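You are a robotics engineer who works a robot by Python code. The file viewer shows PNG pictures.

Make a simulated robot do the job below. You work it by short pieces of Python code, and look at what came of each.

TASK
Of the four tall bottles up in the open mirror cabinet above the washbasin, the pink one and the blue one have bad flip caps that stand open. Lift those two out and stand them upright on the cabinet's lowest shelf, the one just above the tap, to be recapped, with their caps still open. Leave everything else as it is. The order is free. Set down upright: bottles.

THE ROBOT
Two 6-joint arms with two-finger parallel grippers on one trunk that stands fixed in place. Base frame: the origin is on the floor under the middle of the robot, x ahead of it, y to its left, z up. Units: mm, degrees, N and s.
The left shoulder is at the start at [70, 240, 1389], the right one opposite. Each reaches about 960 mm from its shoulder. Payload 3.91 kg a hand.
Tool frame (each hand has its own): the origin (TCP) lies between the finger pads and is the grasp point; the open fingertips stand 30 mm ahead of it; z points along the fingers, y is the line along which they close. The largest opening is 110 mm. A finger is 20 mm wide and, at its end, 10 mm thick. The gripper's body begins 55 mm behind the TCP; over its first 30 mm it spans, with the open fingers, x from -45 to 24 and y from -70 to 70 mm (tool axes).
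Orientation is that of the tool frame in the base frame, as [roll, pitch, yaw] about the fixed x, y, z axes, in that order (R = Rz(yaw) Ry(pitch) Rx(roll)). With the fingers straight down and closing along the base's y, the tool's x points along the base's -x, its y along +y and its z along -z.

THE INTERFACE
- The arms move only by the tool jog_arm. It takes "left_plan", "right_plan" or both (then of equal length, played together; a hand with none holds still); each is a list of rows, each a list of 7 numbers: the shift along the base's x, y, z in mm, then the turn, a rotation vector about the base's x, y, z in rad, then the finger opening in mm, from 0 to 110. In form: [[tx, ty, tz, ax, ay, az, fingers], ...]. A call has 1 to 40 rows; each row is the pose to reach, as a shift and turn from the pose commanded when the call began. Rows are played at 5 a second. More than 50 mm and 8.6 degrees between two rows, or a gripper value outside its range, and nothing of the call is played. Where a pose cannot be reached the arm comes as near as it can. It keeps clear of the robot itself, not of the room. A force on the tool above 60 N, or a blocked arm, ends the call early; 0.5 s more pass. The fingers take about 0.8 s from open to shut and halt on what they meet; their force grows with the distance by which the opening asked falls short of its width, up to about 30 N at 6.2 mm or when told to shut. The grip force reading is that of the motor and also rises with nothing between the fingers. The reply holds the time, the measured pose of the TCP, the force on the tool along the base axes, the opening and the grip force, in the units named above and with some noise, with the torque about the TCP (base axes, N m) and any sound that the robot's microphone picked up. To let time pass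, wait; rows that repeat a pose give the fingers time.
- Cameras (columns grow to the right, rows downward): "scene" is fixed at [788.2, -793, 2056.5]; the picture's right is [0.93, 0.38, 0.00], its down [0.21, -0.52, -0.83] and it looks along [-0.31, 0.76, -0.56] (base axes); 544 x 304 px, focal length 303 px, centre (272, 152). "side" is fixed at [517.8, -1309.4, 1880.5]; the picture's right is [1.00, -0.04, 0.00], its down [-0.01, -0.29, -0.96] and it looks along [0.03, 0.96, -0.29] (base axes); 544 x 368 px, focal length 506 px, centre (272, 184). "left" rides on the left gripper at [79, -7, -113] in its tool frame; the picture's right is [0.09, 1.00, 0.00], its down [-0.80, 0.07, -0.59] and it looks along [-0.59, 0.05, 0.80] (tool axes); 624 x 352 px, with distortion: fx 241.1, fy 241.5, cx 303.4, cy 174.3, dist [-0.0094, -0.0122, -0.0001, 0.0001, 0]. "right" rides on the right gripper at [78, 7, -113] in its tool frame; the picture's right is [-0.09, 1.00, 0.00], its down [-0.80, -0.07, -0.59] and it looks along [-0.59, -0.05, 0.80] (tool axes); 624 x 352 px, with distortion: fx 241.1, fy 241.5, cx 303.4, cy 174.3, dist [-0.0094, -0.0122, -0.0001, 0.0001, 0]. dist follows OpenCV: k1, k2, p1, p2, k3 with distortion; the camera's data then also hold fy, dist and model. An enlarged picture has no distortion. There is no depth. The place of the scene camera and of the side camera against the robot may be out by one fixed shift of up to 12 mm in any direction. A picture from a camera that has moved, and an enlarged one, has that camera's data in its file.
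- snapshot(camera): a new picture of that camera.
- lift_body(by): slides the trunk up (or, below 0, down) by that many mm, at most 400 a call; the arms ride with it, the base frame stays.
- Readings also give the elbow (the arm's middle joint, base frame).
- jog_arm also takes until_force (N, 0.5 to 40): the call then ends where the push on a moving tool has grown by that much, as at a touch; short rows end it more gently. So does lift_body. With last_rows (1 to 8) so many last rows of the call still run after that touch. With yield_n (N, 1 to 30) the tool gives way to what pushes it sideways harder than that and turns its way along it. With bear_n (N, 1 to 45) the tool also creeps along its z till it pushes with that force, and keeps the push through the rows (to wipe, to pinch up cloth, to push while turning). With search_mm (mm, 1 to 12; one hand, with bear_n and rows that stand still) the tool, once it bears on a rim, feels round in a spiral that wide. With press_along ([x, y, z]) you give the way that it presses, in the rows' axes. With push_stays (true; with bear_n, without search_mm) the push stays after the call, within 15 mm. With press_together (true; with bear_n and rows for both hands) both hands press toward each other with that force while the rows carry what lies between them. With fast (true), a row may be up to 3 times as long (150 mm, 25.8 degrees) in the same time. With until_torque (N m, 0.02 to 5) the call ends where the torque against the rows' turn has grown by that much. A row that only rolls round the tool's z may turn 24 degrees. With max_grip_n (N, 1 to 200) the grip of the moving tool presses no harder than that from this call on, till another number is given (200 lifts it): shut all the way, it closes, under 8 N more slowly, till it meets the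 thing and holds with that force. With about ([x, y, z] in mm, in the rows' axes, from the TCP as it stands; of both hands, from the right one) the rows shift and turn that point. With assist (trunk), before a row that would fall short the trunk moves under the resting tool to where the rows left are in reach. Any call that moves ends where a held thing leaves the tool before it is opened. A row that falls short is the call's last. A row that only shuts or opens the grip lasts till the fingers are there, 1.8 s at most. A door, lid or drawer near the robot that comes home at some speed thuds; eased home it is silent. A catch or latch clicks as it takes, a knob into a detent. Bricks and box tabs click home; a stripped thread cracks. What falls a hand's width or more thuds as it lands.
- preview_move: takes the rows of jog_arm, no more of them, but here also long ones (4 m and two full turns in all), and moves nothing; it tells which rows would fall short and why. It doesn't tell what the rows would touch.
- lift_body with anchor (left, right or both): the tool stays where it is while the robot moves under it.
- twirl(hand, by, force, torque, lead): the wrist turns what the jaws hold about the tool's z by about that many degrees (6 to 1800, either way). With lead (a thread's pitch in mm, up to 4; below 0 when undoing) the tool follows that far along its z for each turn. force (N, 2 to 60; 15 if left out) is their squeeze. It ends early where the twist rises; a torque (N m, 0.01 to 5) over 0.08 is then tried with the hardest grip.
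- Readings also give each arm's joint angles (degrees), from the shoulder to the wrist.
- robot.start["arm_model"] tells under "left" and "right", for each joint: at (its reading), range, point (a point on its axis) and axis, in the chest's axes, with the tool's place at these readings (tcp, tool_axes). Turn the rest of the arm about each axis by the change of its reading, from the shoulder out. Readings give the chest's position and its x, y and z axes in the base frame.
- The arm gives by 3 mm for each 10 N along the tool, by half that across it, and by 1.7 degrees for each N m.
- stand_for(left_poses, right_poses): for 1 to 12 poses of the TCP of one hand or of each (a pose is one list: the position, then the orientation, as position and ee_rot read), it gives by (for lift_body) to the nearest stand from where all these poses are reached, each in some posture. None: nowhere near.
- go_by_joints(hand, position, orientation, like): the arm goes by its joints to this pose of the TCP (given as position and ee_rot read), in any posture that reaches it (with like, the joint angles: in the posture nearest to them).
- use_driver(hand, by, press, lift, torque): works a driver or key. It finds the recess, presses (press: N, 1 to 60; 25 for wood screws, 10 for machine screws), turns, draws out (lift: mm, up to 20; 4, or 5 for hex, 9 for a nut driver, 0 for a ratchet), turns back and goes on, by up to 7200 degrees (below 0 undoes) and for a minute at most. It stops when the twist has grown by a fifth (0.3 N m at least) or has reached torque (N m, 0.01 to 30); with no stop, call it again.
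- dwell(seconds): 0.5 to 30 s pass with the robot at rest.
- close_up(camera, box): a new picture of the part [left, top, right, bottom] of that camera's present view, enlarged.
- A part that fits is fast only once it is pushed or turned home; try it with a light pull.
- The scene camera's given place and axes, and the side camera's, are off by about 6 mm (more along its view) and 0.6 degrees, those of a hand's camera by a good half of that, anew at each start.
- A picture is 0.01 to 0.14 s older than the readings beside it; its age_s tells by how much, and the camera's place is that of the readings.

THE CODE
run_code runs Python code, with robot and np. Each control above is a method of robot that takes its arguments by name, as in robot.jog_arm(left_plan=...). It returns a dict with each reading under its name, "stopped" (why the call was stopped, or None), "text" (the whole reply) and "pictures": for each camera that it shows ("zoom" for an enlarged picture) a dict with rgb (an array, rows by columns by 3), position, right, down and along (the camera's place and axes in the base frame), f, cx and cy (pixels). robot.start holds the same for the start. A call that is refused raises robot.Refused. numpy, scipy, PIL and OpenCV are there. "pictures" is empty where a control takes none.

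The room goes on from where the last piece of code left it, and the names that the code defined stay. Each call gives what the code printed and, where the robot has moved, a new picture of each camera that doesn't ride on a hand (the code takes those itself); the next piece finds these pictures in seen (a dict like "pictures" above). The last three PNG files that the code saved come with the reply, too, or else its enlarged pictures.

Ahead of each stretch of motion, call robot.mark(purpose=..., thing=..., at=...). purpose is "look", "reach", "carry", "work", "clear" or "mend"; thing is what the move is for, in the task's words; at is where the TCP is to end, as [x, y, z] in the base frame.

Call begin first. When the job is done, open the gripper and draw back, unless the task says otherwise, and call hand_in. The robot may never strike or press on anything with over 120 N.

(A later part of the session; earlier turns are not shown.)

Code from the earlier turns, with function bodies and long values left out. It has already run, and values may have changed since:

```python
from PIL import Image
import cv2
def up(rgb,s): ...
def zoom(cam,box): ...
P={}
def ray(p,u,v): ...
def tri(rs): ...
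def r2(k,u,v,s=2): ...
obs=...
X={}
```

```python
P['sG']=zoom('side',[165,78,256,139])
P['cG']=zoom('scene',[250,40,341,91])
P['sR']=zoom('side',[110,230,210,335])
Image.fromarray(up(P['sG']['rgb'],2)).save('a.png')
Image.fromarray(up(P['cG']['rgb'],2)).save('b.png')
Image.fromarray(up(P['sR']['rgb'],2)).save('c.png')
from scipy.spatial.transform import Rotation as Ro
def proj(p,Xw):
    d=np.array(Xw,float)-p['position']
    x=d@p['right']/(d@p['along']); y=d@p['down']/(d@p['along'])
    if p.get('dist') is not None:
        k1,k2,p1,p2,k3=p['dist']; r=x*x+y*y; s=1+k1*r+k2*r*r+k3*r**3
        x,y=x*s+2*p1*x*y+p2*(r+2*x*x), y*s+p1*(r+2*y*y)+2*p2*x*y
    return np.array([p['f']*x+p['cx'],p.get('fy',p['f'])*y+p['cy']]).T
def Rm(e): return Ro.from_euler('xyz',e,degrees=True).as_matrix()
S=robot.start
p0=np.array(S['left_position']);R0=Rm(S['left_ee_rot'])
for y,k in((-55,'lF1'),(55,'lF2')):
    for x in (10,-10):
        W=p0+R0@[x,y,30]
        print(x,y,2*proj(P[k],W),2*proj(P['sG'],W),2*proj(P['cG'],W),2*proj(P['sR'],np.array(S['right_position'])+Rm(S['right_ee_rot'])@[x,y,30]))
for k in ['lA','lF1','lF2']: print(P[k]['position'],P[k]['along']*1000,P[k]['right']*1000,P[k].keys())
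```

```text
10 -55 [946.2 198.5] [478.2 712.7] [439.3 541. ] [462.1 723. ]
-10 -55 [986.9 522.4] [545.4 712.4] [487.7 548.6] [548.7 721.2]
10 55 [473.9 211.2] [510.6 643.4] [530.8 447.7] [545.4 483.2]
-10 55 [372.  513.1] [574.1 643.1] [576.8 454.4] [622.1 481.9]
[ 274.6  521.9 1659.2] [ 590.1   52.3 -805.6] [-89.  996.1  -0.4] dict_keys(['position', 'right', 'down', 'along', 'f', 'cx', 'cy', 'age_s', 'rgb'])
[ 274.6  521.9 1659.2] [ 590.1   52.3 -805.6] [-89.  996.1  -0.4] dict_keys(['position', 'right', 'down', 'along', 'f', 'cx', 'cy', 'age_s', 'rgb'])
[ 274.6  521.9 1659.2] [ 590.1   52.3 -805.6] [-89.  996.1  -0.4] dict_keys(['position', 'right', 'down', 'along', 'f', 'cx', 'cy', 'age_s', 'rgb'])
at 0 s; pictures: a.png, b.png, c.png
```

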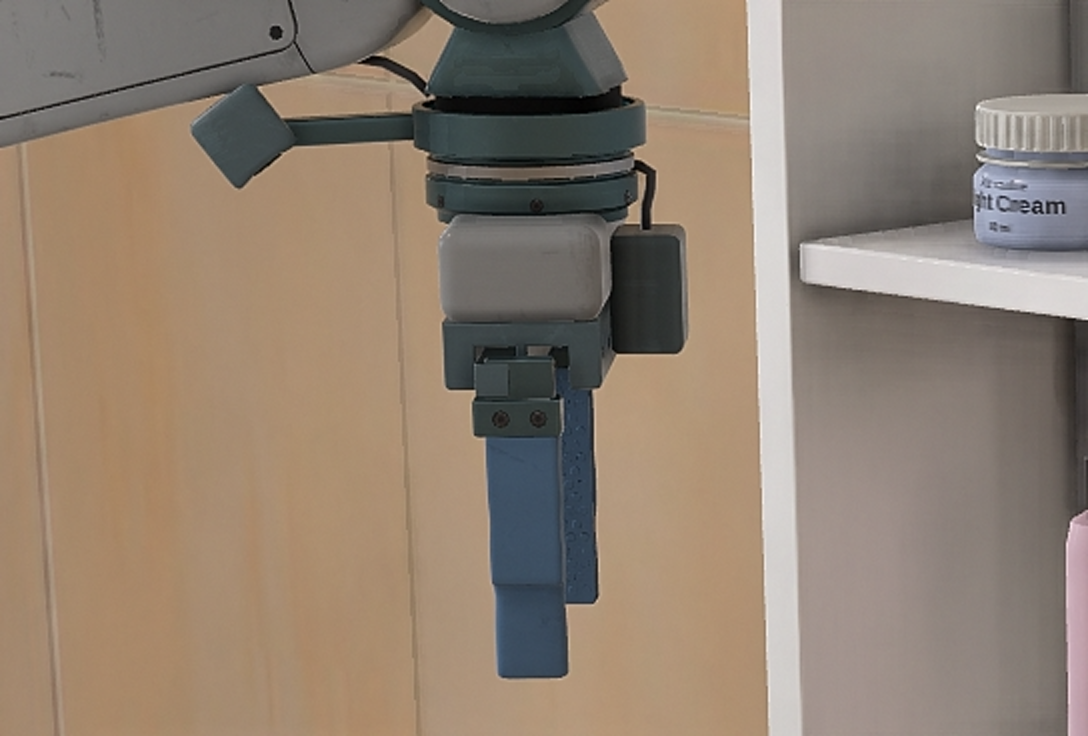

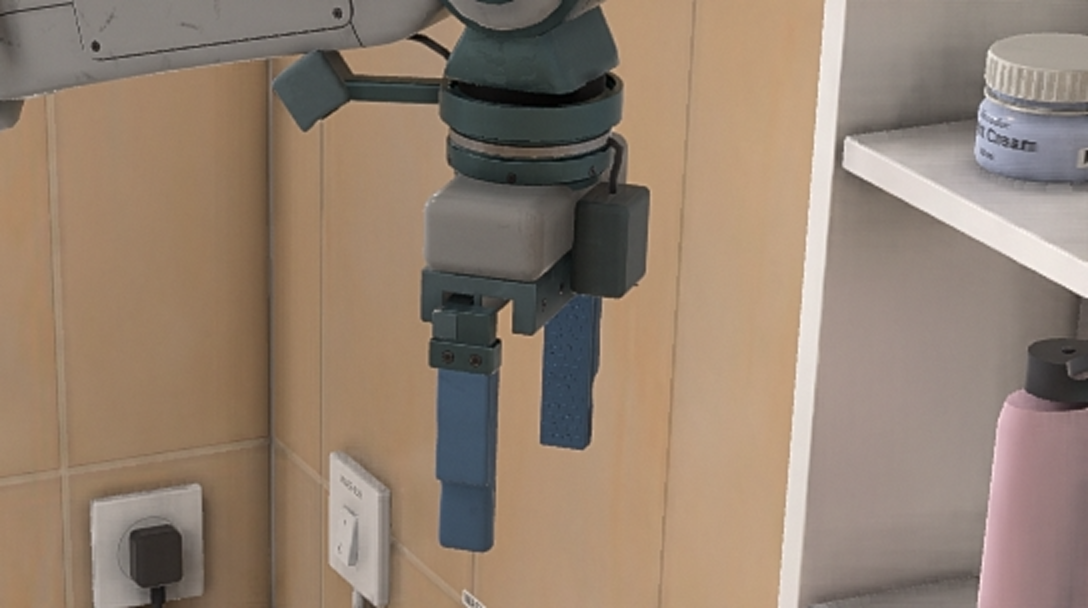

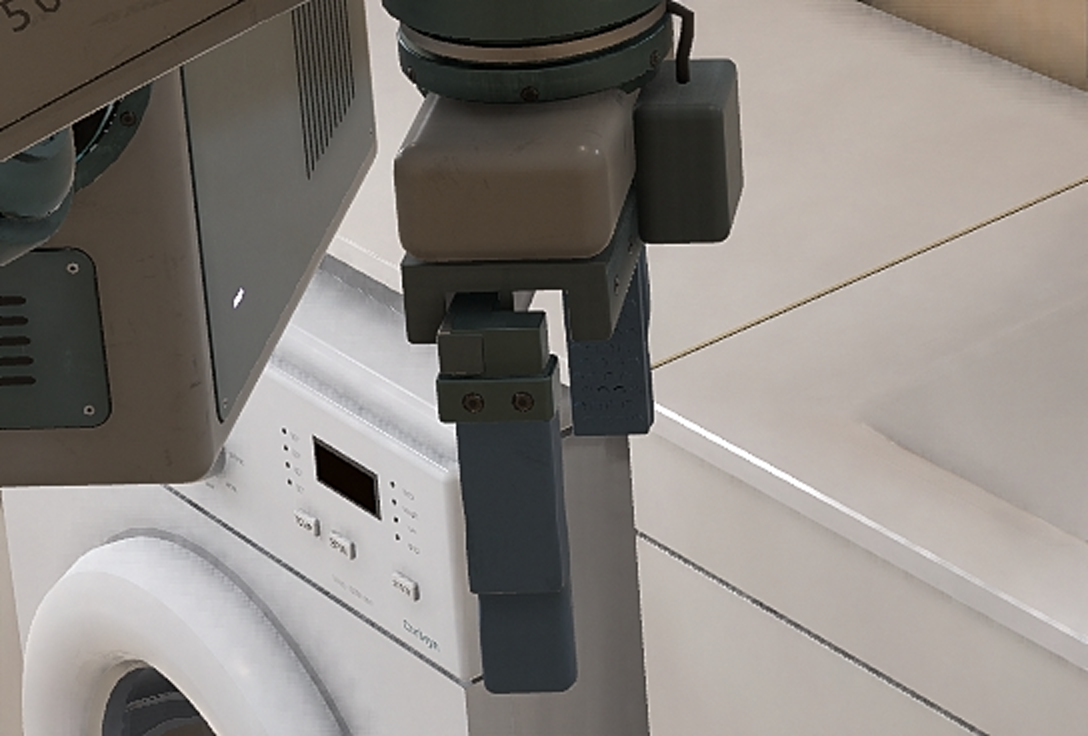

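```python
from scipy.optimize import least_squares
camof=lambda k:{'s':'side','c':'scene','l':'left','r':'right'}[k[0]]
CAMS=['side','scene','left','right']
def corr(p,c):
    q=dict(p); B=np.array([p['right'],p['down'],p['along']]).T
    U,_,Vt=np.linalg.svd(B);B=U@Vt
    q['position']=np.array(p['position'])+B@c[:3]
    B2=B@Ro.from_rotvec(np.radians(c[3:6])).as_matrix()
    q['right'],q['down'],q['along']=B2.T
    return q
cabobs={
'L0_lf':[('sC',91,429),('cC',155,192),('lA',645,130)],
'L0_lfb':[('sC',90,469),('cC',152,217),('lA',632,114)],
'L0_lb':[('sC',335,348),('cC',373,143),('lA',775,346)],
'L0_rf':[('sD',808,627),('cD',626,523),('rA',633,253)],
'L0_rfb':[('sD',807,677),('cD',619,552),('rA',609,233)],
'R_bfo':[('sD',857,693),('cD',647,577),('rA',581,244)],
'R_bbo':[('sD',1081,560),('cD',893,490)],
'L_bfo':[('sC',60,459),('cC',136,205),('lA',670,90)],
'L1_lf':[('sA',89,599),('cA',150,394),('lA',922,406)],
'L1_lfb':[('sA',89,635),('cA',149,417),('lA',897,382)],
'L2_lf':[('sG',801,245),('cG',845,138)],
'L2_lfb':[('sG',801,281),('cG',843,167)],
}
def cabpts(g):
    x0,y0,yaw,z0,W,D,t,z1,z2,r,t1=g
    return {'L0_lf':(0,0,z0),'L0_lfb':(0,0,z0-t),'L0_lb':(0,D,z0),'L0_rf':(W,0,z0),'L0_rfb':(W,0,z0-t),'R_bfo':(W+t,0,z0-t),'R_bbo':(W+t,D,z0-t),'L_bfo':(-t,0,z0-t),'L1_lf':(0,r,z1),'L1_lfb':(0,r,z1-t1),'L2_lf':(0,r,z2),'L2_lfb':(0,r,z2-t1)}
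def frame(g):
    a=np.radians(g[2]); return np.array([g[0],g[1],0]),np.array([[np.sin(a),-np.cos(a),0],[np.cos(a),np.sin(a),0],[0,0,1]]).T
free={k:list(v) for k,v in obs.items() if k not in cabobs}
free['cup'].append(('lA',337,612)); free['lotion'].append(('rA',1153,292))
pr=np.array(S['right_position']);Rr=Rm(S['right_ee_rot'])
fing=[('lF1',833,168,p0,R0,10,-1,0),('lF1',886,495,p0,R0,-10,-1,0),('lF2',483,180,p0,R0,10,1,0),('lF2',382,490,p0,R0,-10,1,0),
('sG',596,603,p0,R0,-10,1,0),('sG',498,678,p0,R0,10,-1,8),('sG',566,678,p0,R0,-10,-1,8),
('cG',540,443,p0,R0,10,1,0),('cG',586,450,p0,R0,-10,1,0),('cG',439,546,p0,R0,10,-1,8),('cG',487,553,p0,R0,-10,-1,8),
('sR',572,435,pr,Rr,10,1,0),('sR',648,434,pr,Rr,-10,1,0),('sR',485,693,pr,Rr,10,-1,8),('sR',572,691,pr,Rr,-10,-1,8)]
def solve(verbose=True):
    global C,G,O,B,XF
    fn=list(free)
    def unpack(v):
        return {c:v[6*i:6*i+6] for i,c in enumerate(CAMS)},v[24:35],v[35:37],v[37:].reshape(-1,3)
    def res(v,show=False):
        Cc,g,f,Xf=unpack(v); out=[]
        Q={k:corr(P[k],Cc[camof(k)]) for k in P}
        def e(k,u,w,Xw,s,name):
            q=Q[k]; d=(Xw-q['position'])@q['along']
            r=(proj(q,Xw)-np.array([u,w])/2)/q['f']*d
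            if show and np.abs(r).max()>1.2: print(name,k,r)
            out.extend(r/s)
        o,b=frame(g);cp=cabpts(g)
        for n,l in cabobs.items():
            for k,u,w in l: e(k,u,w,o+b@cp[n],0.7,n)
        for n,x in zip(fn,Xf):
            for k,u,w in free[n]: e(k,u,w,x,0.8,n)
        for k,u,w,p,R,x,sg,ex in fing: e(k,u,w,p+R@[x,sg*(55+ex+f[0]),30+f[1]],0.4 if k[0]=='l' else 0.8,'fing')
        for c in CAMS:
            s=np.array([9,9,12,.6,.6,.6]) if c in('side','scene') else np.array([3,3,5,.35,.35,.35])
            out.extend(Cc[c]/s)
        out.extend(f/np.array([1,1]))
        return np.array(out)
    v0=np.r_[np.zeros(24),[432,710,44.6,1204,727,135,17,1417,1630,3,15],0,0,np.array([tri([r2(*a) for a in free[n]])[0] for n in fn]).ravel()]
    s=least_squares(res,v0,loss='soft_l1',x_scale='jac')
    C,G,f,Xf=unpack(s.x);O,B=frame(G);XF=dict(zip(fn,Xf))
    if verbose:
        res(s.x,True)
        with np.printoptions(precision=2): print(C,G,f,s.cost)
        for n in fn: print(n,XF[n],B.T@(XF[n]-O))
solve()
```

```text
R_bbo cD [-1.4  0.2]
cup lA [0.1 1.7]
{'side': array([-3.86, 11.23, -1.25, -0.06, -0.11,  0.23]), 'scene': array([ 3.39,  5.33, -8.27,  0.1 , -0.33,  0.22]), 'left': array([ 3.32,  0.26,  4.82, -0.25, -0.26,  0.05]), 'right': array([-1.16,  0.77,  0.04,  0.02, -0.07,  0.6 ])} [ 419.77  741.05   44.9  1179.33  742.95  139.05   17.39 1396.03 1609.69    4.23   12.28] [ 1.36 -0.15] 19.80536680129185
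pink [ 534.8  703.5 1544.2] [ 107.8   55.  1544.2]
pinktip [ 572.4  673.5 1557.8] [ 155.6   60.4 1557.8]
blue [ 810.   461.3 1544.9] [ 473.6   78.9 1544.9]
teal [ 605.7  650.5 1549.8] [ 195.4   67.8 1549.8]
orange [ 713.7  543.5 1550. ] [ 347.4   68.7 1550. ]
tp_l [ 834.   422.1 1517.4] [ 518.4   68.2 1517.4]
tp_r [ 863.3  386.3 1517.7] [ 564.4   63.7 1517.7]
cup [ 620.9  630.2 1280.9] [ 220.5   64.2 1280.9]
disp [ 688.3  576.4 1313.7] [ 306.2   74.  1313.7]
shampoo [ 839.3  404.7 1268.4] [ 534.3   59.7 1268.4]
lotion [ 856.6  364.5 1268.8] [ 575.1   43.6 1268.8]
soap_pump [ 550.6  694.9 1079.2] [ 125.    60.1 1079.2]
at 0 s; pictures: none, as the robot has not moved
```

```python
AM=S['arm_model']['left']; JI=[0,1,3,4,5,6]
chest=np.array(S['chest position']); CA=np.array(S['chest axes']).T
def fk(q,dz=0,full=False):
    T=np.eye(4); pts=[]
    for i in range(7):
        pts.append((T@np.r_[AM['point'][i],1])[:3])
        if i==2: continue
        a=np.array(AM['axis'][i]);a=a/np.linalg.norm(a);p=np.array(AM['point'][i])
        Rr_=Ro.from_rotvec(a*np.radians(q[i]-AM['at'][i])).as_matrix()
        M=np.eye(4);M[:3,:3]=Rr_;M[:3,3]=p-Rr_@p;T=T@M
    c=chest+[0,0,dz]
    p=c+CA@(T@np.r_[AM['tcp'],1])[:3];R=CA@T[:3,:3]@np.array(AM['tool_axes']).T
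    return (p,R,[c+CA@x for x in pts]) if full else (p,R)
rng_=np.array(AM['range'])
def ik(p,R,q0,dz=0):
    def f(x):
        q=np.zeros(7);q[JI]=x;a,b=fk(q,dz)
        return np.r_[a-p,300*Ro.from_matrix(b@R.T).as_rotvec()]
    x0=np.clip(np.array(q0,float)[JI],rng_[JI,0]+.01,rng_[JI,1]-.01)
    s=least_squares(f,x0,bounds=(rng_[JI,0],rng_[JI,1]),max_nfev=60)
    q=np.zeros(7);q[JI]=s.x;return q,np.linalg.norm(s.fun)
def W(u,n,z): return O+B@np.array([u,n,z],float)
def Cb(x): return B.T@(np.array(x,float)-O)
def Rt(upc=1,yaw=0,pitch=0):
    z=B@[np.sin(np.radians(yaw)),np.cos(np.radians(yaw)),0]
    z=z*np.cos(np.radians(pitch))-np.array([0,0,1])*np.sin(np.radians(pitch))
    x=np.array([0,0,upc*1.]);x=x-z*(x@z);x/=np.linalg.norm(x)
    return np.array([x,np.cross(z,x),z]).T
def allik(p,R,dz=0,N=14):
    rs=np.random.RandomState(0);sol=[]
    for i in range(N):
        q,e=ik(p,R,rs.uniform(rng_[:,0],rng_[:,1]),dz)
        if e<1 and not any(np.abs(q-s).max()<2 for s in sol): sol.append(q)
    return sol
print(Cb(p0))
for name,pp in [('pre',(108,-90,1466)),('pink',(108,55,1466)),('pinkdown',(100,-50,1255)),('blue',(474,75,1466)),('bluedown',(430,60,1250))]:
    for q in allik(W(*pp),Rt(1)):
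        print(name,q,'elbow',fk(q,0,True)[2][3],Cb(fk(q,0,True)[2][3]))
```

```text
[ 102.1 -197.3 1547.6]
blue [ 59.5  10.    0.   80.6 138.   61.8  29.3] elbow [ 427.5  310.5 1202.1] [ 310.4 -298.4 1202.1]
blue [  59.5   10.     0.    80.6  -42.   -61.8 -150.7] elbow [ 427.6  310.4 1202.3] [ 310.6 -298.4 1202.3]
bluedown [  35.2   13.5    0.    86.7  -48.3  -52.4 -132. ] elbow [ 315.8  335.1 1075.9] [ 214.1 -360.2 1075.9]
bluedown [ 35.2  13.5   0.   86.7 131.8  52.4  48. ] elbow [ 315.7  335.2 1075.8] [ 214.  -360.2 1075.8]
at 0 s; pictures: none, as the robot has not moved
```

```python
seeds=[[60,40,0,100,120,70,0],[60,40,0,100,-60,-70,-100],[20,120,0,100,130,-100,0],[20,120,0,100,-50,100,0],[60,40,0,100,-60,-70,100],[20,60,0,100,60,70,0],[20,60,0,100,-120,-70,0]]
def sols(p,R,dz):
    out=[]
    for s in seeds:
        q,e=ik(p,R,s,dz)
        if e<1 and not any(np.abs(q-s).max()<2 for s in out): out.append(q)
    return out
import time;t=time.time()
for dz in (-150,-250,-330,-400):
    print('dz',dz)
    for name,pp,yw in [('pre',(124,-90,1466),-6),('pink',(108,55,1466),-6),('dn_out',(115,-45,1260),-6),('dn',(105,55,1250),-6),('blue_pre',(474,-90,1466),0),('blue',(474,70,1466),0),('bdn_out',(430,-60,1260),0),('bdn',(430,60,1250),0)]:
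        for q in sols(W(*pp),Rt(1,yw),dz):
            print('  ',name,q,'elbow',Cb(fk(q,dz,True)[2][3]))
print(time.time()-t)
```

```text
dz -150
   pre [  57.1   65.9    0.   124.6    9.8 -104.1 -147.4] elbow [ -49.9 -230.7 1165.9]
   pre [ 26.1 114.1   0.  124.6  35.1 -82.6 -99. ] elbow [-196.3 -377.5 1399.2]
   pre [  26.2  114.     0.   124.6 -144.9   82.7   80.9] elbow [-196.5 -377.3 1398.8]
   pink [  57.3   61.9    0.   101.4    6.   -81.4 -152.3] elbow [ -25.9 -224.2 1152.7]
   pink [  9.  118.    0.  101.4  31.1 -61.  -94.1] elbow [-155.6 -354.2 1433.7]
   pink [   9.1  118.     0.   101.4 -148.9   61.    85.8] elbow [-155.7 -354.2 1433.5]
   blue_pre [ 69.9  -4.8   0.   97.9 129.8  80.9   8.2] elbow [ 408.1 -349.7 1118.4]
   blue_pre [  69.9   -4.8    0.    97.9  -50.2  -80.9 -171.7] elbow [ 408.1 -349.7 1118.5]
   blue [ 76.8   8.7   0.   72.3 139.8  66.8  20.9] elbow [ 346.1 -275.8 1167. ]
   blue [  76.8    8.7    0.    72.3  -40.3  -66.8 -159.1] elbow [ 346.2 -275.8 1167.1]
   bdn_out [ 42.4   3.8   0.  109.8 134.9  71.6  21.4] elbow [ 293.7 -377.   951.3]
   bdn_out [  42.4    3.8    0.   109.7  -45.1  -71.6 -158.6] elbow [ 293.8 -377.   951.4]
   bdn [ 48.4  14.3   0.   90.5 141.4  62.4  31.7] elbow [ 255.6 -310.8  991.3]
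   bdn [  48.4   14.3    0.    90.5  -38.7  -62.4 -148.3] elbow [ 255.8 -310.8  991.4]
dz -250
   pre [ 22.4 135.2   0.  113.   51.4 -67.1 -95.9] elbow [-161.7 -463.7 1416.8]
   pre [  22.4  135.2    0.   113.  -128.6   67.1   84.1] elbow [-161.8 -463.7 1416.7]
   pink [  6.5 132.    0.   90.7  46.8 -51.7 -97.7] elbow [-115.5 -394.8 1414.9]
   pink [   6.5  131.9    0.    90.7 -133.2   51.7   82.3] elbow [-115.7 -394.9 1414.8]
   blue_pre [ 83.5  -4.1   0.   87.2 130.6  83.6   6.7] elbow [ 417.2 -333.2 1113.9]
   blue [ 90.4   7.7   0.   60.  138.8  66.8  18.9] elbow [ 356.1 -275.8 1162.9]
   blue [  90.4    7.7    0.    59.9  -41.2  -66.8 -161. ] elbow [ 356.1 -275.8 1163.1]
   bdn_out [ 55.2   3.6   0.  107.  137.   78.3  13.5] elbow [ 335.1 -337.5  923.3]
   bdn_out [  55.3    3.6    0.   107.   -43.   -78.3 -166.5] elbow [ 335.2 -337.5  923.4]
   bdn [ 59.6  13.8   0.   88.2 144.3  67.5  23.6] elbow [ 288.3 -282.8  955.7]
   bdn [  59.6   13.8    0.    88.2  -35.8  -67.5 -156.4] elbow [ 288.5 -282.8  955.8]
dz -330
   pre [ 96.   34.5   0.  101.4 162.9 104.7  -8. ] elbow [ 179.6 -201.7 1115.5]
   pre [  19.8  145.5    0.   101.4   63.8  -58.  -102.2] elbow [-123.8 -506.3 1385. ]
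   pre [  19.9  145.5    0.   101.4 -116.2   58.    77.8] elbow [-124.  -506.3 1384.9]
   pre [  96.1   34.4    0.   101.4  -17.2 -104.7  171.9] elbow [ 179.7 -201.8 1115.7]
   pink [   3.5  140.5    0.    79.1   61.6  -45.1 -106.8] elbow [ -76.1 -417.6 1377.2]
   pink [   3.5  140.5    0.    79.1 -118.4   45.1   73.1] elbow [ -76.2 -417.6 1377.2]
   dn_out [  43.3   79.1    0.   120.4   16.2  -91.7 -131.4] elbow [-129.5 -270.1 1017.7]
   dn_out [  27.8  100.8    0.   120.4   26.   -82.9 -108.8] elbow [-190.  -330.8 1137.6]
   dn_out [  28.   100.7    0.   120.4 -154.1   83.    71.1] elbow [-189.9 -330.4 1136.6]
   dn [  46.7   69.4    0.   104.3    9.2  -78.5 -141.3] elbow [ -79.7 -247.1  975.7]
   dn [ 11.2 110.6   0.  104.3  25.4 -64.5 -96.5] elbow [-169.5 -337.1 1205.6]
   dn [  11.2  110.5    0.   104.3 -154.6   64.5   83.4] elbow [-169.7 -337.1 1205.3]
   blue_pre [ 94.8  -3.5   0.   75.4 131.2  83.8   7.5] elbow [ 412.6 -332.2 1114.5]
   blue [103.3   6.8   0.   44.2 136.5  64.1  20.5] elbow [ 350.  -290.4 1173.4]
   blue [ 103.3    6.8    0.    44.2  -43.5  -64.1 -159.5] elbow [ 350.  -290.4 1173.6]
   bdn_out [ 66.    3.3   0.  102.  137.6  82.    9. ] elbow [ 361.  -314.7  912. ]
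   bdn_out [  66.     3.3    0.   102.   -42.4  -82.  -171. ] elbow [ 361.1 -314.7  912.2]
   bdn [ 69.4  12.9   0.   83.5 145.   70.2  18.7] elbow [ 312.2 -267.5  938.1]
   bdn [  69.4   12.9    0.    83.4  -35.   -70.2 -161.3] elbow [ 312.3 -267.5  938.3]
dz -400
   pre [107.1  27.9   0.   89.5 155.8 100.2 -13.2] elbow [ 212.5 -225.6 1116. ]
   pre [ 107.2   27.9    0.    89.4  -24.3 -100.2  166.8] elbow [ 212.6 -225.7 1116.2]
   pink [108.6  33.4   0.   66.1 161.1  78.9  -6.9] elbow [ 172.5 -217.4 1118. ]
   pink [  -0.6  146.5    0.    66.1   77.7  -41.2 -120. ] elbow [ -35.4 -426.1 1332.1]
   pink [  -0.5  146.5    0.    66.1 -102.3   41.2   60. ] elbow [ -35.5 -426.2 1332.1]
   dn_out [  66.9   57.8    0.   113.5    4.5  -99.1 -159.8] elbow [   9.5 -209.4  922.9]
   dn_out [ 21.  122.1   0.  113.5  39.7 -71.  -98. ] elbow [-179.9 -399.3 1200.9]
   dn_out [  21.1  122.1    0.   113.5 -140.3   71.    82. ] elbow [-180.  -399.3 1200.7]
   dn [  65.4   57.3    0.    98.2    3.7  -83.  -159.9] elbow [  11.8 -210.   916.3]
   dn [  8.8 122.7   0.   98.2  36.2 -57.9 -95.1] elbow [-146.2 -368.5 1212. ]
   dn [   8.8  122.6    0.    98.2 -143.8   57.9   84.9] elbow [-146.3 -368.5 1211.8]
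   blue_pre [105.5  -3.1   0.   62.  131.6  82.2   9.9] elbow [ 398.4 -341.9 1118.9]
   blue_pre [ 105.5   -3.1    0.    61.9  -48.4  -82.2 -170.1] elbow [ 398.3 -341.9 1119.1]
   blue [122.6   6.1   0.   12.4 128.9  55.2  31. ] elbow [ 312.2 -335.9 1226.7]
   blue [ 122.8    6.1    0.    12.   -51.2  -55.1 -148.8] elbow [ 311.7 -336.4 1227.7]
   bdn_out [ 75.5   3.    0.   95.6 137.7  83.9   6.5] elbow [ 376.4 -302.7  907.3]
   bdn [ 78.5  11.9   0.   77.2 144.7  71.3  15.6] elbow [ 328.5 -261.1  929.8]
   bdn [  78.5   11.9    0.    77.1  -35.3  -71.3 -164.4] elbow [ 328.5 -261.1  929.9]
11.805232048034668
at 0 s; pictures: none, as the robot has not moved
```

```python
P['s0']=S['pictures']['side'];P['c0']=S['pictures']['scene'];P['l0']=S['pictures']['left'];P['r0']=S['pictures']['right']
def rc(k,u,v,s=2): return ray(corr(P[k],C[camof(k)]),u/s,v/s)
def onz(r,z): o,d=r; return o+d*(z-o[2])/d[2]
def onn(r,n): o,d=r; return o+d*(n-Cb(o)[1])/(d@B[:,1])
x,e=tri([rc('s0',403,308,1),rc('c0',413,245,1)]);print('basin back right',Cb(x),e)
x,e=tri([rc('c0',327,282,1),rc('r0',474,147,1),rc('l0',139,134,1)]);print('basin front right',Cb(x),e)
for uv in[(0,143),(130,85)]: print('wall foot',Cb(onz(rc('r0',*uv,1),0)))
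for n in ('right_elbow','right_position','left_elbow'): print(n,Cb(S[n]))
for n in(-1300,-1400,-1500,-1600): print('radiator',Cb(onn(rc('c0',28,264,1),n)))
P['cX']=zoom('scene',[0,150,272,304]);P['sX']=zoom('side',[0,150,300,368])
Image.fromarray(up(P['cX']['rgb'],2)).save('a.png');Image.fromarray(up(P['sX']['rgb'],2)).save('b.png')
```

```text
basin back right [750.2 132.  899.8] [1.5, 1.5]
basin front right [ 747.7 -330.7  891. ] [4.5, 6.7, 3.7]
wall foot [ 2913.3 -2241.5     0. ]
wall foot [ 1827.1 -1553.8     0. ]
right_elbow [  708.  -1240.7  1487.5]
right_position [ 852.1 -944.9 1439.6]
left_elbow [-160.8 -426.  1640.9]
radiator [  534.3 -1300.   1253.2]
radiator [  362.  -1400.   1084.9]
radiator [  189.7 -1500.    916.6]
radiator [   17.4 -1600.    748.3]
at 0 s; pictures: a.png, b.png
```

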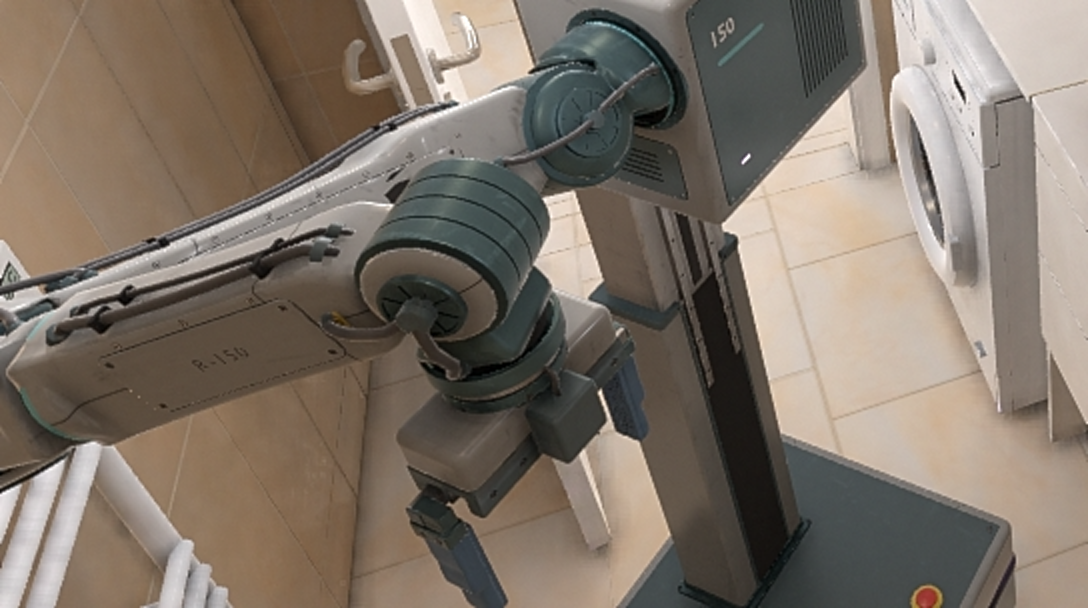

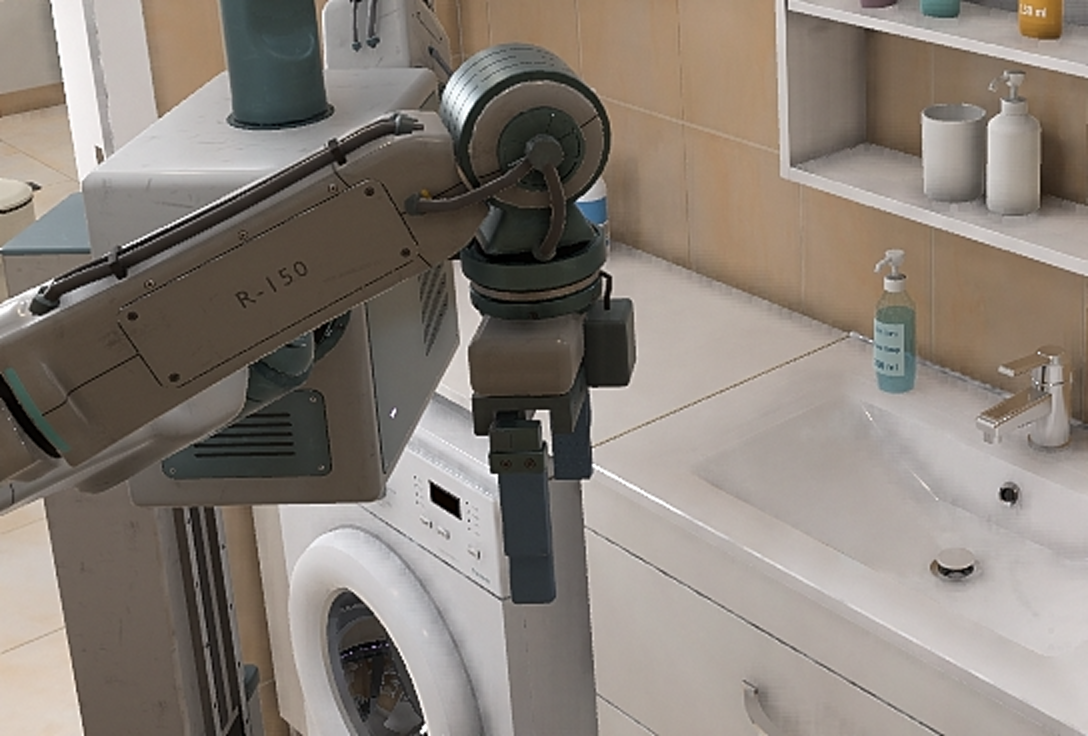

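```python
print('opposite wall',Cb(onz(rc('cX',355,560),0)),Cb(onz(rc('cX',365,420),0)))
q0=np.array(S['left_joint angles'])
PITCH=8
qa,e=ik(W(123,-85,1480),Rt(1,-6,PITCH),[24,122,0,120,40,-80,-98],-150);print(qa,e)
def show(qa,qb,dz,N=10):
    for s in np.linspace(0,1,N+1):
        q=qa+(qb-qa)*s;p,R,pts=fk(q,dz,True)
        tips=[Cb(p+R@v)[1] for v in([0,65,30],[0,-65,30],[95,0,-110],[-45,0,-55])]
        print(q,'tcp',Cb(p),'maxn %.0f'%max(tips),'wrist',Cb(pts[5]),'elbow',Cb(pts[3]))
show(q0,qa,-150)
dz=-110
qb,e=ik(W(110,-70,1510),Rt(1,-6,PITCH),qa,dz);print(qb,e)
for qc in sols(W(474,-90,1480),Rt(1,0,PITCH),dz):
    print('to blue');show(qb,qc,dz)
for pp in[(474,60,1466),(474,-60,1475),(450,-60,1370),(430,-60,1260),(430,50,1250)]:
    for q in sols(W(*pp),Rt(1,0,PITCH),dz): print(pp,q,Cb(fk(q,dz,True)[2][3]))
```

```text
opposite wall [ -300.7 -1574.6     0. ] [ -630.7 -1579.4     0. ]
[ 23.7 123.8   0.  119.3  49.9 -76.1 -98. ] 5.388497549387881e-13
[  19.1  129.4    0.    98.9  131.3 -103.3    7. ] tcp [ 101.2 -199.5 1398.5] maxn -154 wrist [ 101.2 -199.7 1588.5] elbow [-163.  -425.5 1492.7]
[  19.6  128.8    0.   100.9  123.2 -100.6   -3.5] tcp [  95.4 -180.9 1392. ] maxn -124 wrist [ 106.2 -205.5 1580.1] elbow [-165.5 -424.4 1489.3]
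[ 20.  128.3   0.  103.  115.  -97.9 -14. ] tcp [  90.5 -162.5 1389.3] maxn -97 wrist [ 111.1 -211.7 1571.7] elbow [-167.9 -423.4 1485.8]
[ 20.5 127.7   0.  105.  106.9 -95.1 -24.5] tcp [  86.9 -144.8 1390.5] maxn -75 wrist [ 115.7 -218.2 1563.3] elbow [-170.3 -422.3 1482.3]
[ 21.  127.2   0.  107.1  98.7 -92.4 -35. ] tcp [  85.  -128.3 1395.4] maxn -57 wrist [ 120.2 -225.1 1555. ] elbow [-172.6 -421.1 1478.7]
[ 21.4 126.6   0.  109.1  90.6 -89.7 -45.5] tcp [  85.3 -113.6 1403.7] maxn -44 wrist [ 124.5 -232.2 1546.8] elbow [-174.8 -420.  1475.2]
[ 21.9 126.1   0.  111.2  82.5 -87.  -56. ] tcp [  87.8 -101.3 1415. ] maxn -37 wrist [ 128.6 -239.6 1538.6] elbow [-177.  -418.8 1471.6]
[ 22.3 125.5   0.  113.2  74.3 -84.3 -66.5] tcp [  92.9  -91.8 1428.9] maxn -34 wrist [ 132.5 -247.4 1530.5] elbow [-179.1 -417.6 1468.1]
[ 22.8 124.9   0.  115.3  66.2 -81.6 -77. ] tcp [ 100.6  -85.7 1444.8] maxn -36 wrist [ 136.2 -255.4 1522.4] elbow [-181.1 -416.4 1464.5]
[ 23.3 124.4   0.  117.3  58.  -78.8 -87.5] tcp [ 110.6  -83.3 1462. ] maxn -41 wrist [ 139.6 -263.6 1514.4] elbow [-183.1 -415.2 1460.9]
[ 23.7 123.8   0.  119.3  49.9 -76.1 -98. ] tcp [ 123.  -85. 1480.] maxn -49 wrist [ 142.8 -272.1 1506.5] elbow [-185.  -413.9 1457.2]
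[  26.1  116.9    0.   118.5   45.9  -78.6 -103.2] 3.417194812102538e-13
to blue
[  26.1  116.9    0.   118.5   45.9  -78.6 -103.2] tcp [ 110.  -70. 1510.] maxn -34 wrist [ 129.8 -257.1 1536.5] elbow [-195.8 -389.2 1455.6]
[ 30.5 104.7   0.  116.4  54.4 -61.8 -92. ] tcp [ 174.9  -54.  1476.8] maxn -14 wrist [ 113.9 -229.4 1517.3] elbow [-197.9 -347.6 1380.3]
[ 34.9  92.6   0.  114.3  63.  -45.1 -80.9] tcp [ 240.6  -64.4 1480.4] maxn -24 wrist [ 111.2 -202.8 1494.4] elbow [-177.9 -309.  1306.9]
[ 39.3  80.5   0.  112.2  71.5 -28.4 -69.7] tcp [ 283.9  -88.6 1515.1] maxn -58 wrist [ 122.7 -179.  1471.1] elbow [-136.9 -275.3 1240.2]
[ 43.7  68.3   0.  110.1  80.  -11.6 -58.6] tcp [ 293.8 -110.5 1562.8] maxn -50 wrist [ 148.7 -160.1 1450.6] elbow [ -77.6 -248.9 1184.4]
[ 48.   56.2   0.  108.   88.5   5.1 -47.4] tcp [ 276.5 -116.  1601. ] maxn -61 wrist [ 188.  -148.4 1436. ] elbow [  -3.8 -232.  1142.4]
[ 52.4  44.    0.  106.   97.   21.8 -36.3] tcp [ 253.2  -99.9 1613.6] maxn -36 wrist [ 238.4 -146.3 1430. ] elbow [  79.9 -226.9 1116.3]
[ 56.8  31.9   0.  103.9 105.6  38.5 -25.1] tcp [ 250.5  -69.2 1596.4] maxn 2 wrist [ 296.6 -156.5 1434. ] elbow [ 168.3 -235.2 1106.4]
[ 61.2  19.7   0.  101.8 114.1  55.3 -14. ] tcp [ 287.8  -42.4 1558. ] maxn 23 wrist [ 358.4 -180.9 1448.7] elbow [ 255.7 -258.1 1111.8]
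[ 65.6   7.6   0.   99.7 122.6  72.   -2.9] tcp [ 367.8  -42.8 1514.3] maxn 6 wrist [ 419.2 -221.2 1473.5] elbow [ 337.  -296.  1130.5]
[ 70.   -4.6   0.   97.6 131.1  88.7   8.3] tcp [ 474.  -90. 1480.] maxn -60 wrist [ 474.1 -278.2 1506.4] elbow [ 407.2 -348.3 1159.1]
to blue
[  26.1  116.9    0.   118.5   45.9  -78.6 -103.2] tcp [ 110.  -70. 1510.] maxn -34 wrist [ 129.8 -257.1 1536.5] elbow [-195.8 -389.2 1455.6]
[  30.5  104.7    0.   116.4   36.4  -79.6 -110. ] tcp [  98.9  -40.7 1500.5] maxn -6 wrist [ 113.9 -229.4 1517.3] elbow [-197.9 -347.6 1380.3]
[  34.9   92.6    0.   114.3   27.   -80.6 -116.9] tcp [  97.5  -13.5 1485.5] maxn 21 wrist [ 111.1 -202.8 1494.5] elbow [-177.9 -309.  1306.9]
[  39.3   80.5    0.   112.2   17.5  -81.6 -123.7] tcp [ 108.1   10.4 1467.2] maxn 45 wrist [ 122.7 -179.  1471.1] elbow [-136.9 -275.3 1240.2]
[  43.7   68.3    0.   110.1    8.   -82.6 -130.6] tcp [ 132.1   29.2 1448.5] maxn 65 wrist [ 148.7 -160.1 1450.6] elbow [ -77.6 -248.9 1184.4]
[  48.1   56.2    0.   108.    -1.5  -83.6 -137.4] tcp [ 169.7   40.7 1432.7] maxn 77 wrist [ 188.  -148.3 1436.1] elbow [  -3.8 -232.  1142.4]
[  52.5   44.     0.   105.9  -11.   -84.7 -144.3] tcp [ 219.7   42.6 1423. ] maxn 79 wrist [ 238.4 -146.3 1430. ] elbow [  80.  -226.8 1116.3]
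[  56.8   31.9    0.   103.9  -20.4  -85.7 -151.1] tcp [ 279.4   32.4 1421.9] maxn 69 wrist [ 296.5 -156.4 1434.1] elbow [ 168.3 -235.1 1106.4]
[  61.2   19.7    0.   101.8  -29.9  -86.7 -158. ] tcp [ 345.     7.9 1431. ] maxn 43 wrist [ 358.4 -180.8 1448.8] elbow [ 255.8 -258.  1111.9]
[  65.6    7.6    0.    99.7  -39.4  -87.7 -164.9] tcp [ 411.6  -32.7 1450.7] maxn 0 wrist [ 419.2 -221.1 1473.6] elbow [ 337.  -295.9 1130.6]
[  70.    -4.6    0.    97.6  -48.9  -88.7 -171.7] tcp [ 474.  -90. 1480.] maxn -60 wrist [ 474.1 -278.1 1506.5] elbow [ 407.3 -348.3 1159.2]
(474, 60, 1466) [ 74.5   8.3   0.   75.2 142.5  75.1  19.8] [ 345.9 -279.5 1191.3]
(474, 60, 1466) [  74.6    8.3    0.    75.1  -37.5  -75.1 -160.2] [ 346.  -279.5 1191.4]
(474, -60, 1475) [ 70.2  -1.3   0.   94.1 134.3  86.7  10.9] [ 391.9 -330.8 1160.2]
(474, -60, 1475) [  70.2   -1.3    0.    94.1  -45.8  -86.7 -169.1] [ 391.9 -330.8 1160.3]
(450, -60, 1370) [ 55.6   1.3   0.  104.3 136.5  83.9  14.3] [ 348.4 -348.  1065.2]
(450, -60, 1370) [  55.6    1.3    0.   104.3  -43.5  -83.9 -165.7] [ 348.4 -347.9 1065.3]
(430, -60, 1260) [ 40.8   4.1   0.  109.6 137.8  77.9  22. ] [ 286.8 -381.6  983.6]
(430, -60, 1260) [  40.8    4.1    0.   109.5  -42.2  -77.9 -158. ] [ 287.  -381.6  983.7]
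(430, 50, 1250) [ 46.4  13.8   0.   92.  145.1  69.2  30.5] [ 252.2 -319.  1020.1]
(430, 50, 1250) [  46.4   13.8    0.    92.   -34.9  -69.2 -149.5] [ 252.4 -319.  1020.2]
at 0 s; pictures: none, as the robot has not moved
```

```python
from scipy.spatial.transform import Slerp
st={'p':p0.copy(),'R':R0.copy(),'g':110.,'last':S}
def upd(r,cmd=None):
    st['last']=r
    pm=np.array(r['left_position']);Rm_=Rm(r['left_ee_rot'])
    if cmd is None or r['stopped']: st['p'],st['R']=pm,Rm_
    else: st['p'],st['R']=cmd
    print('stopped:',r['stopped'],'| tcp',Cb(pm),'rot',r['left_ee_rot'],'F',r['left_ft_force'],'T',r['left_torque'],'grip',r['left_grip_width'],r['left_finger_force'],'q',r['left_joint angles'],'chest',r['chest position'])
def rows_of(poses):
    return [list(map(float,np.r_[p-st['p'],Ro.from_matrix(R@st['R'].T).as_rotvec(),g])) for p,R,g in poses]
def seg(a,b,N,ease=True):
    sl=Slerp([0,1],Ro.from_matrix([a[1],b[1]]));out=[]
    for i in range(1,N+1):
        s=i/N
        if ease: s=0.5*s+0.5*(3*s*s-2*s**3)
        s=min(s,1.)
        out.append((a[0]+(b[0]-a[0])*s,sl(s).as_matrix(),a[2]+(b[2]-a[2])*s))
    return out
def cur(): return (st['p'],st['R'],st['g'])
def play(poses,**kw):
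    r=robot.jog_arm(left_plan=rows_of(poses),**kw); st['g']=poses[-1][2]; upd(r,poses[-1][:2]); return r
pre=(W(123,-85,1485),Rt(1,-6,PITCH),66.)
robot.mark(purpose='reach',thing='pink bottle',at=[float(v) for v in W(109,48,1466)])
r=robot.lift_body(by=-150);upd(r)
path=seg(cur(),pre,22)
pv=robot.preview_move(left_plan=rows_of(path));print(pv['text'])
print(np.degrees(np.linalg.norm(rows_of(path)[-1][3:6])))
q=np.array(r['left_joint angles']);dz=r['chest position'][2]-chest[2]
for p,R,g in path:
    q,e=ik(p,R,q,dz);print(q,round(e,1),'maxn %.0f'%max(Cb(p+R@v)[1] for v in([0,g/2+10,30],[0,-g/2-10,30],[95,0,-110],[-45,0,-55],[0,70,-55],[0,-70,-55])))
```

```text
stopped: None | tcp [ 102.1 -198.4 1396.2] rot [-179.9, -0.1, 179.9] F [0.1, -0.6, 0.4] T [0.0, 0.0, -0.01] grip 110.1 0.1 q [19.1, 129.3, 0.0, 98.8, 131.3, -103.4, 7.0] chest [1.4, -1.1, 1239.3]
every row is in reach
142.10956389118027
[  17.4  131.     0.    98.6  130.5 -103.     3.5] 0.0 maxn -145
[  15.8  132.9    0.    98.4  129.3 -102.8   -0.7] 0.0 maxn -140
[  14.3  135.     0.    98.3  127.8 -102.4   -5.3] 0.0 maxn -135
[  12.8  137.     0.    98.4  125.8 -101.9  -10.2] 0.0 maxn -128
[  11.4  139.1    0.    98.6  123.3 -101.2  -15.3] 0.0 maxn -120
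[  10.3  141.     0.    99.2  120.4 -100.2  -20.4] 0.0 maxn -113
[  9.4 142.7   0.  100.  117.1 -99.  -25.6] 0.0 maxn -105
[  8.8 144.2   0.  101.1 113.3 -97.5 -30.6] 0.0 maxn -98
[  8.5 145.3   0.  102.5 109.2 -95.9 -35.5] 0.0 maxn -92
[  8.5 146.1   0.  104.2 104.6 -94.  -40.1] 0.0 maxn -86
[  8.8 146.5   0.  106.   99.8 -92.1 -44.7] 0.0 maxn -80
[  9.3 146.5   0.  107.9  94.6 -90.1 -49. ] 0.0 maxn -75
[ 10.1 145.9   0.  109.8  89.2 -88.3 -53.4] 0.0 maxn -71
[ 11.1 144.8   0.  111.7  83.6 -86.5 -57.8] 0.0 maxn -67
[ 12.3 143.2   0.  113.5  78.  -84.9 -62.4] 0.0 maxn -64
[ 13.7 141.1   0.  115.   72.6 -83.4 -67.2] 0.0 maxn -61
[ 15.2 138.6   0.  116.3  67.4 -82.  -72.3] 0.0 maxn -59
[ 16.9 135.8   0.  117.3  62.7 -80.6 -77.6] 0.0 maxn -57
[ 18.7 132.9   0.  118.   58.6 -79.2 -83.1] 0.0 maxn -55
[ 20.4 130.    0.  118.4  55.3 -77.8 -88.5] 0.0 maxn -53
[ 22.1 127.3   0.  118.7  52.7 -76.5 -93.5] 0.0 maxn -52
[ 23.5 124.9   0.  118.8  50.8 -75.3 -98. ] 0.0 maxn -51
at 2 s; pictures: scene, side
```

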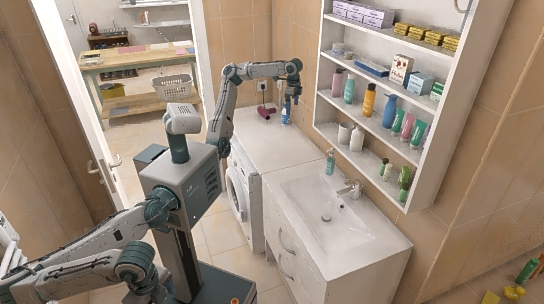

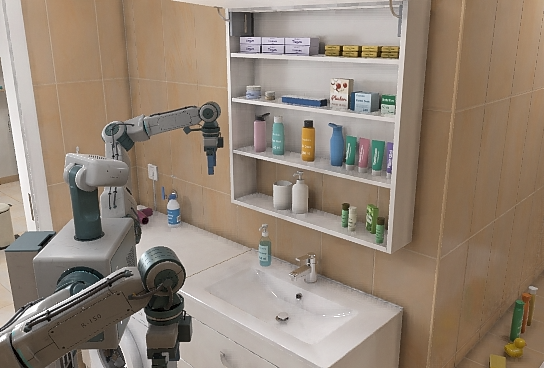

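```python
za,zb=st['p'][2],pre[0][2]
path=[(np.r_[p[:2],za+(zb-za)*max(0,(p[2]-za)/(zb-za))**2.2],R,g) for p,R,g in path]
pv=robot.preview_move(left_plan=rows_of(path));print(pv['text'])
if 'every row' in pv['text']:
    r=play(path)
    P['l1']=robot.snapshot(camera='left')['pictures']['left']
    Image.fromarray(up(P['l1']['rgb'],2)).save('a.png')
```

```text
every row is in reach
stopped: None | tcp [ 122.1  -83.5 1486.9] rot [-179.5, -81.9, 50.3] F [-0.4, 0.3, 0.3] T [0.0, 0.0, -0.03] grip 65.6 0.0 q [24.1, 125.0, 0.0, 118.6, 51.2, -75.2, -98.6] chest [1.6, -1.1, 1239.3]
at 8 s; pictures: scene, side, a.png
```

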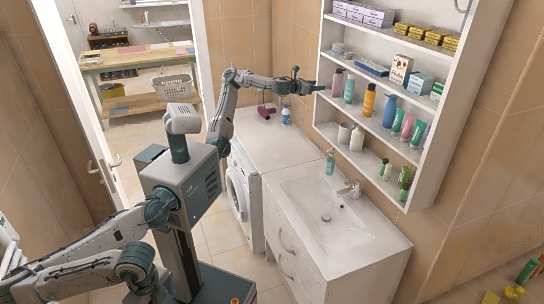

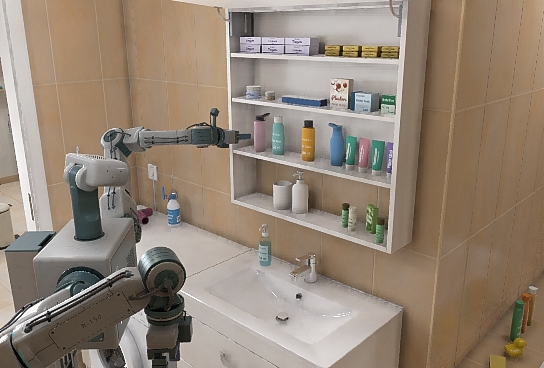

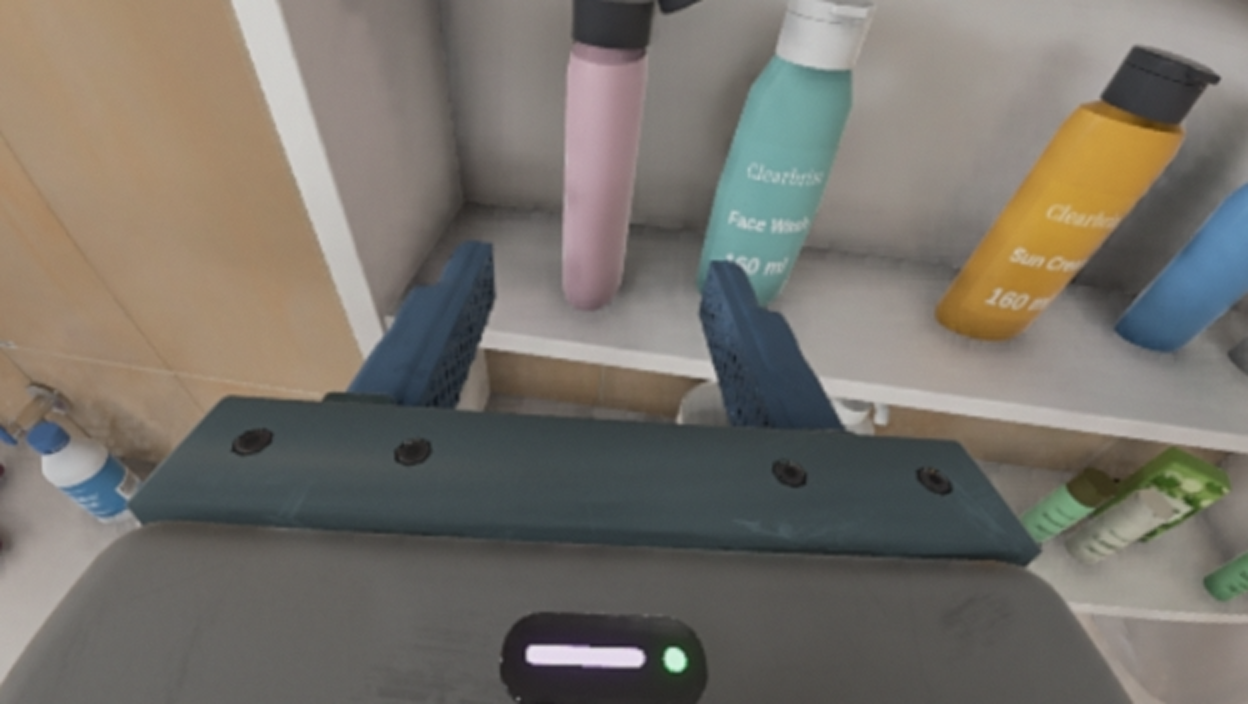

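```python
P['lB']=zoom('left',[170,0,470,180])
P['lC']=zoom('left',[400,0,624,200])
P['sH']=zoom('side',[200,105,291,166])
p1=np.array(r['left_position']);R1=Rm(r['left_ee_rot'])
def draw(k,pts,s=2):
    im=up(P[k]['rgb'],s).copy();q=corr(P[k],C[camof(k)])
    for x in pts:
        a=proj(q,x)*s
        if np.abs(a).max()<5000: cv2.drawMarker(im,(int(round(a[0])),int(round(a[1]))),(255,0,0),cv2.MARKER_CROSS,9,1)
    return im
pts=[XF['pink'],XF['teal'],XF['orange']]+[np.r_[XF[k][:2],G[7]] for k in('pink','teal','orange','blue')]+[W(u,G[9],G[7]) for u in range(0,500,50)]+[p1+R1@[x,y*(32.8+1.36),30] for x in(10,-10) for y in (1,-1)]
Image.fromarray(draw('lB',pts)).save('a.png');Image.fromarray(draw('lC',pts)).save('b.png');Image.fromarray(draw('sH',pts)).save('c.png')
```

```text
at 8 s; pictures: a.png, b.png, c.png
```

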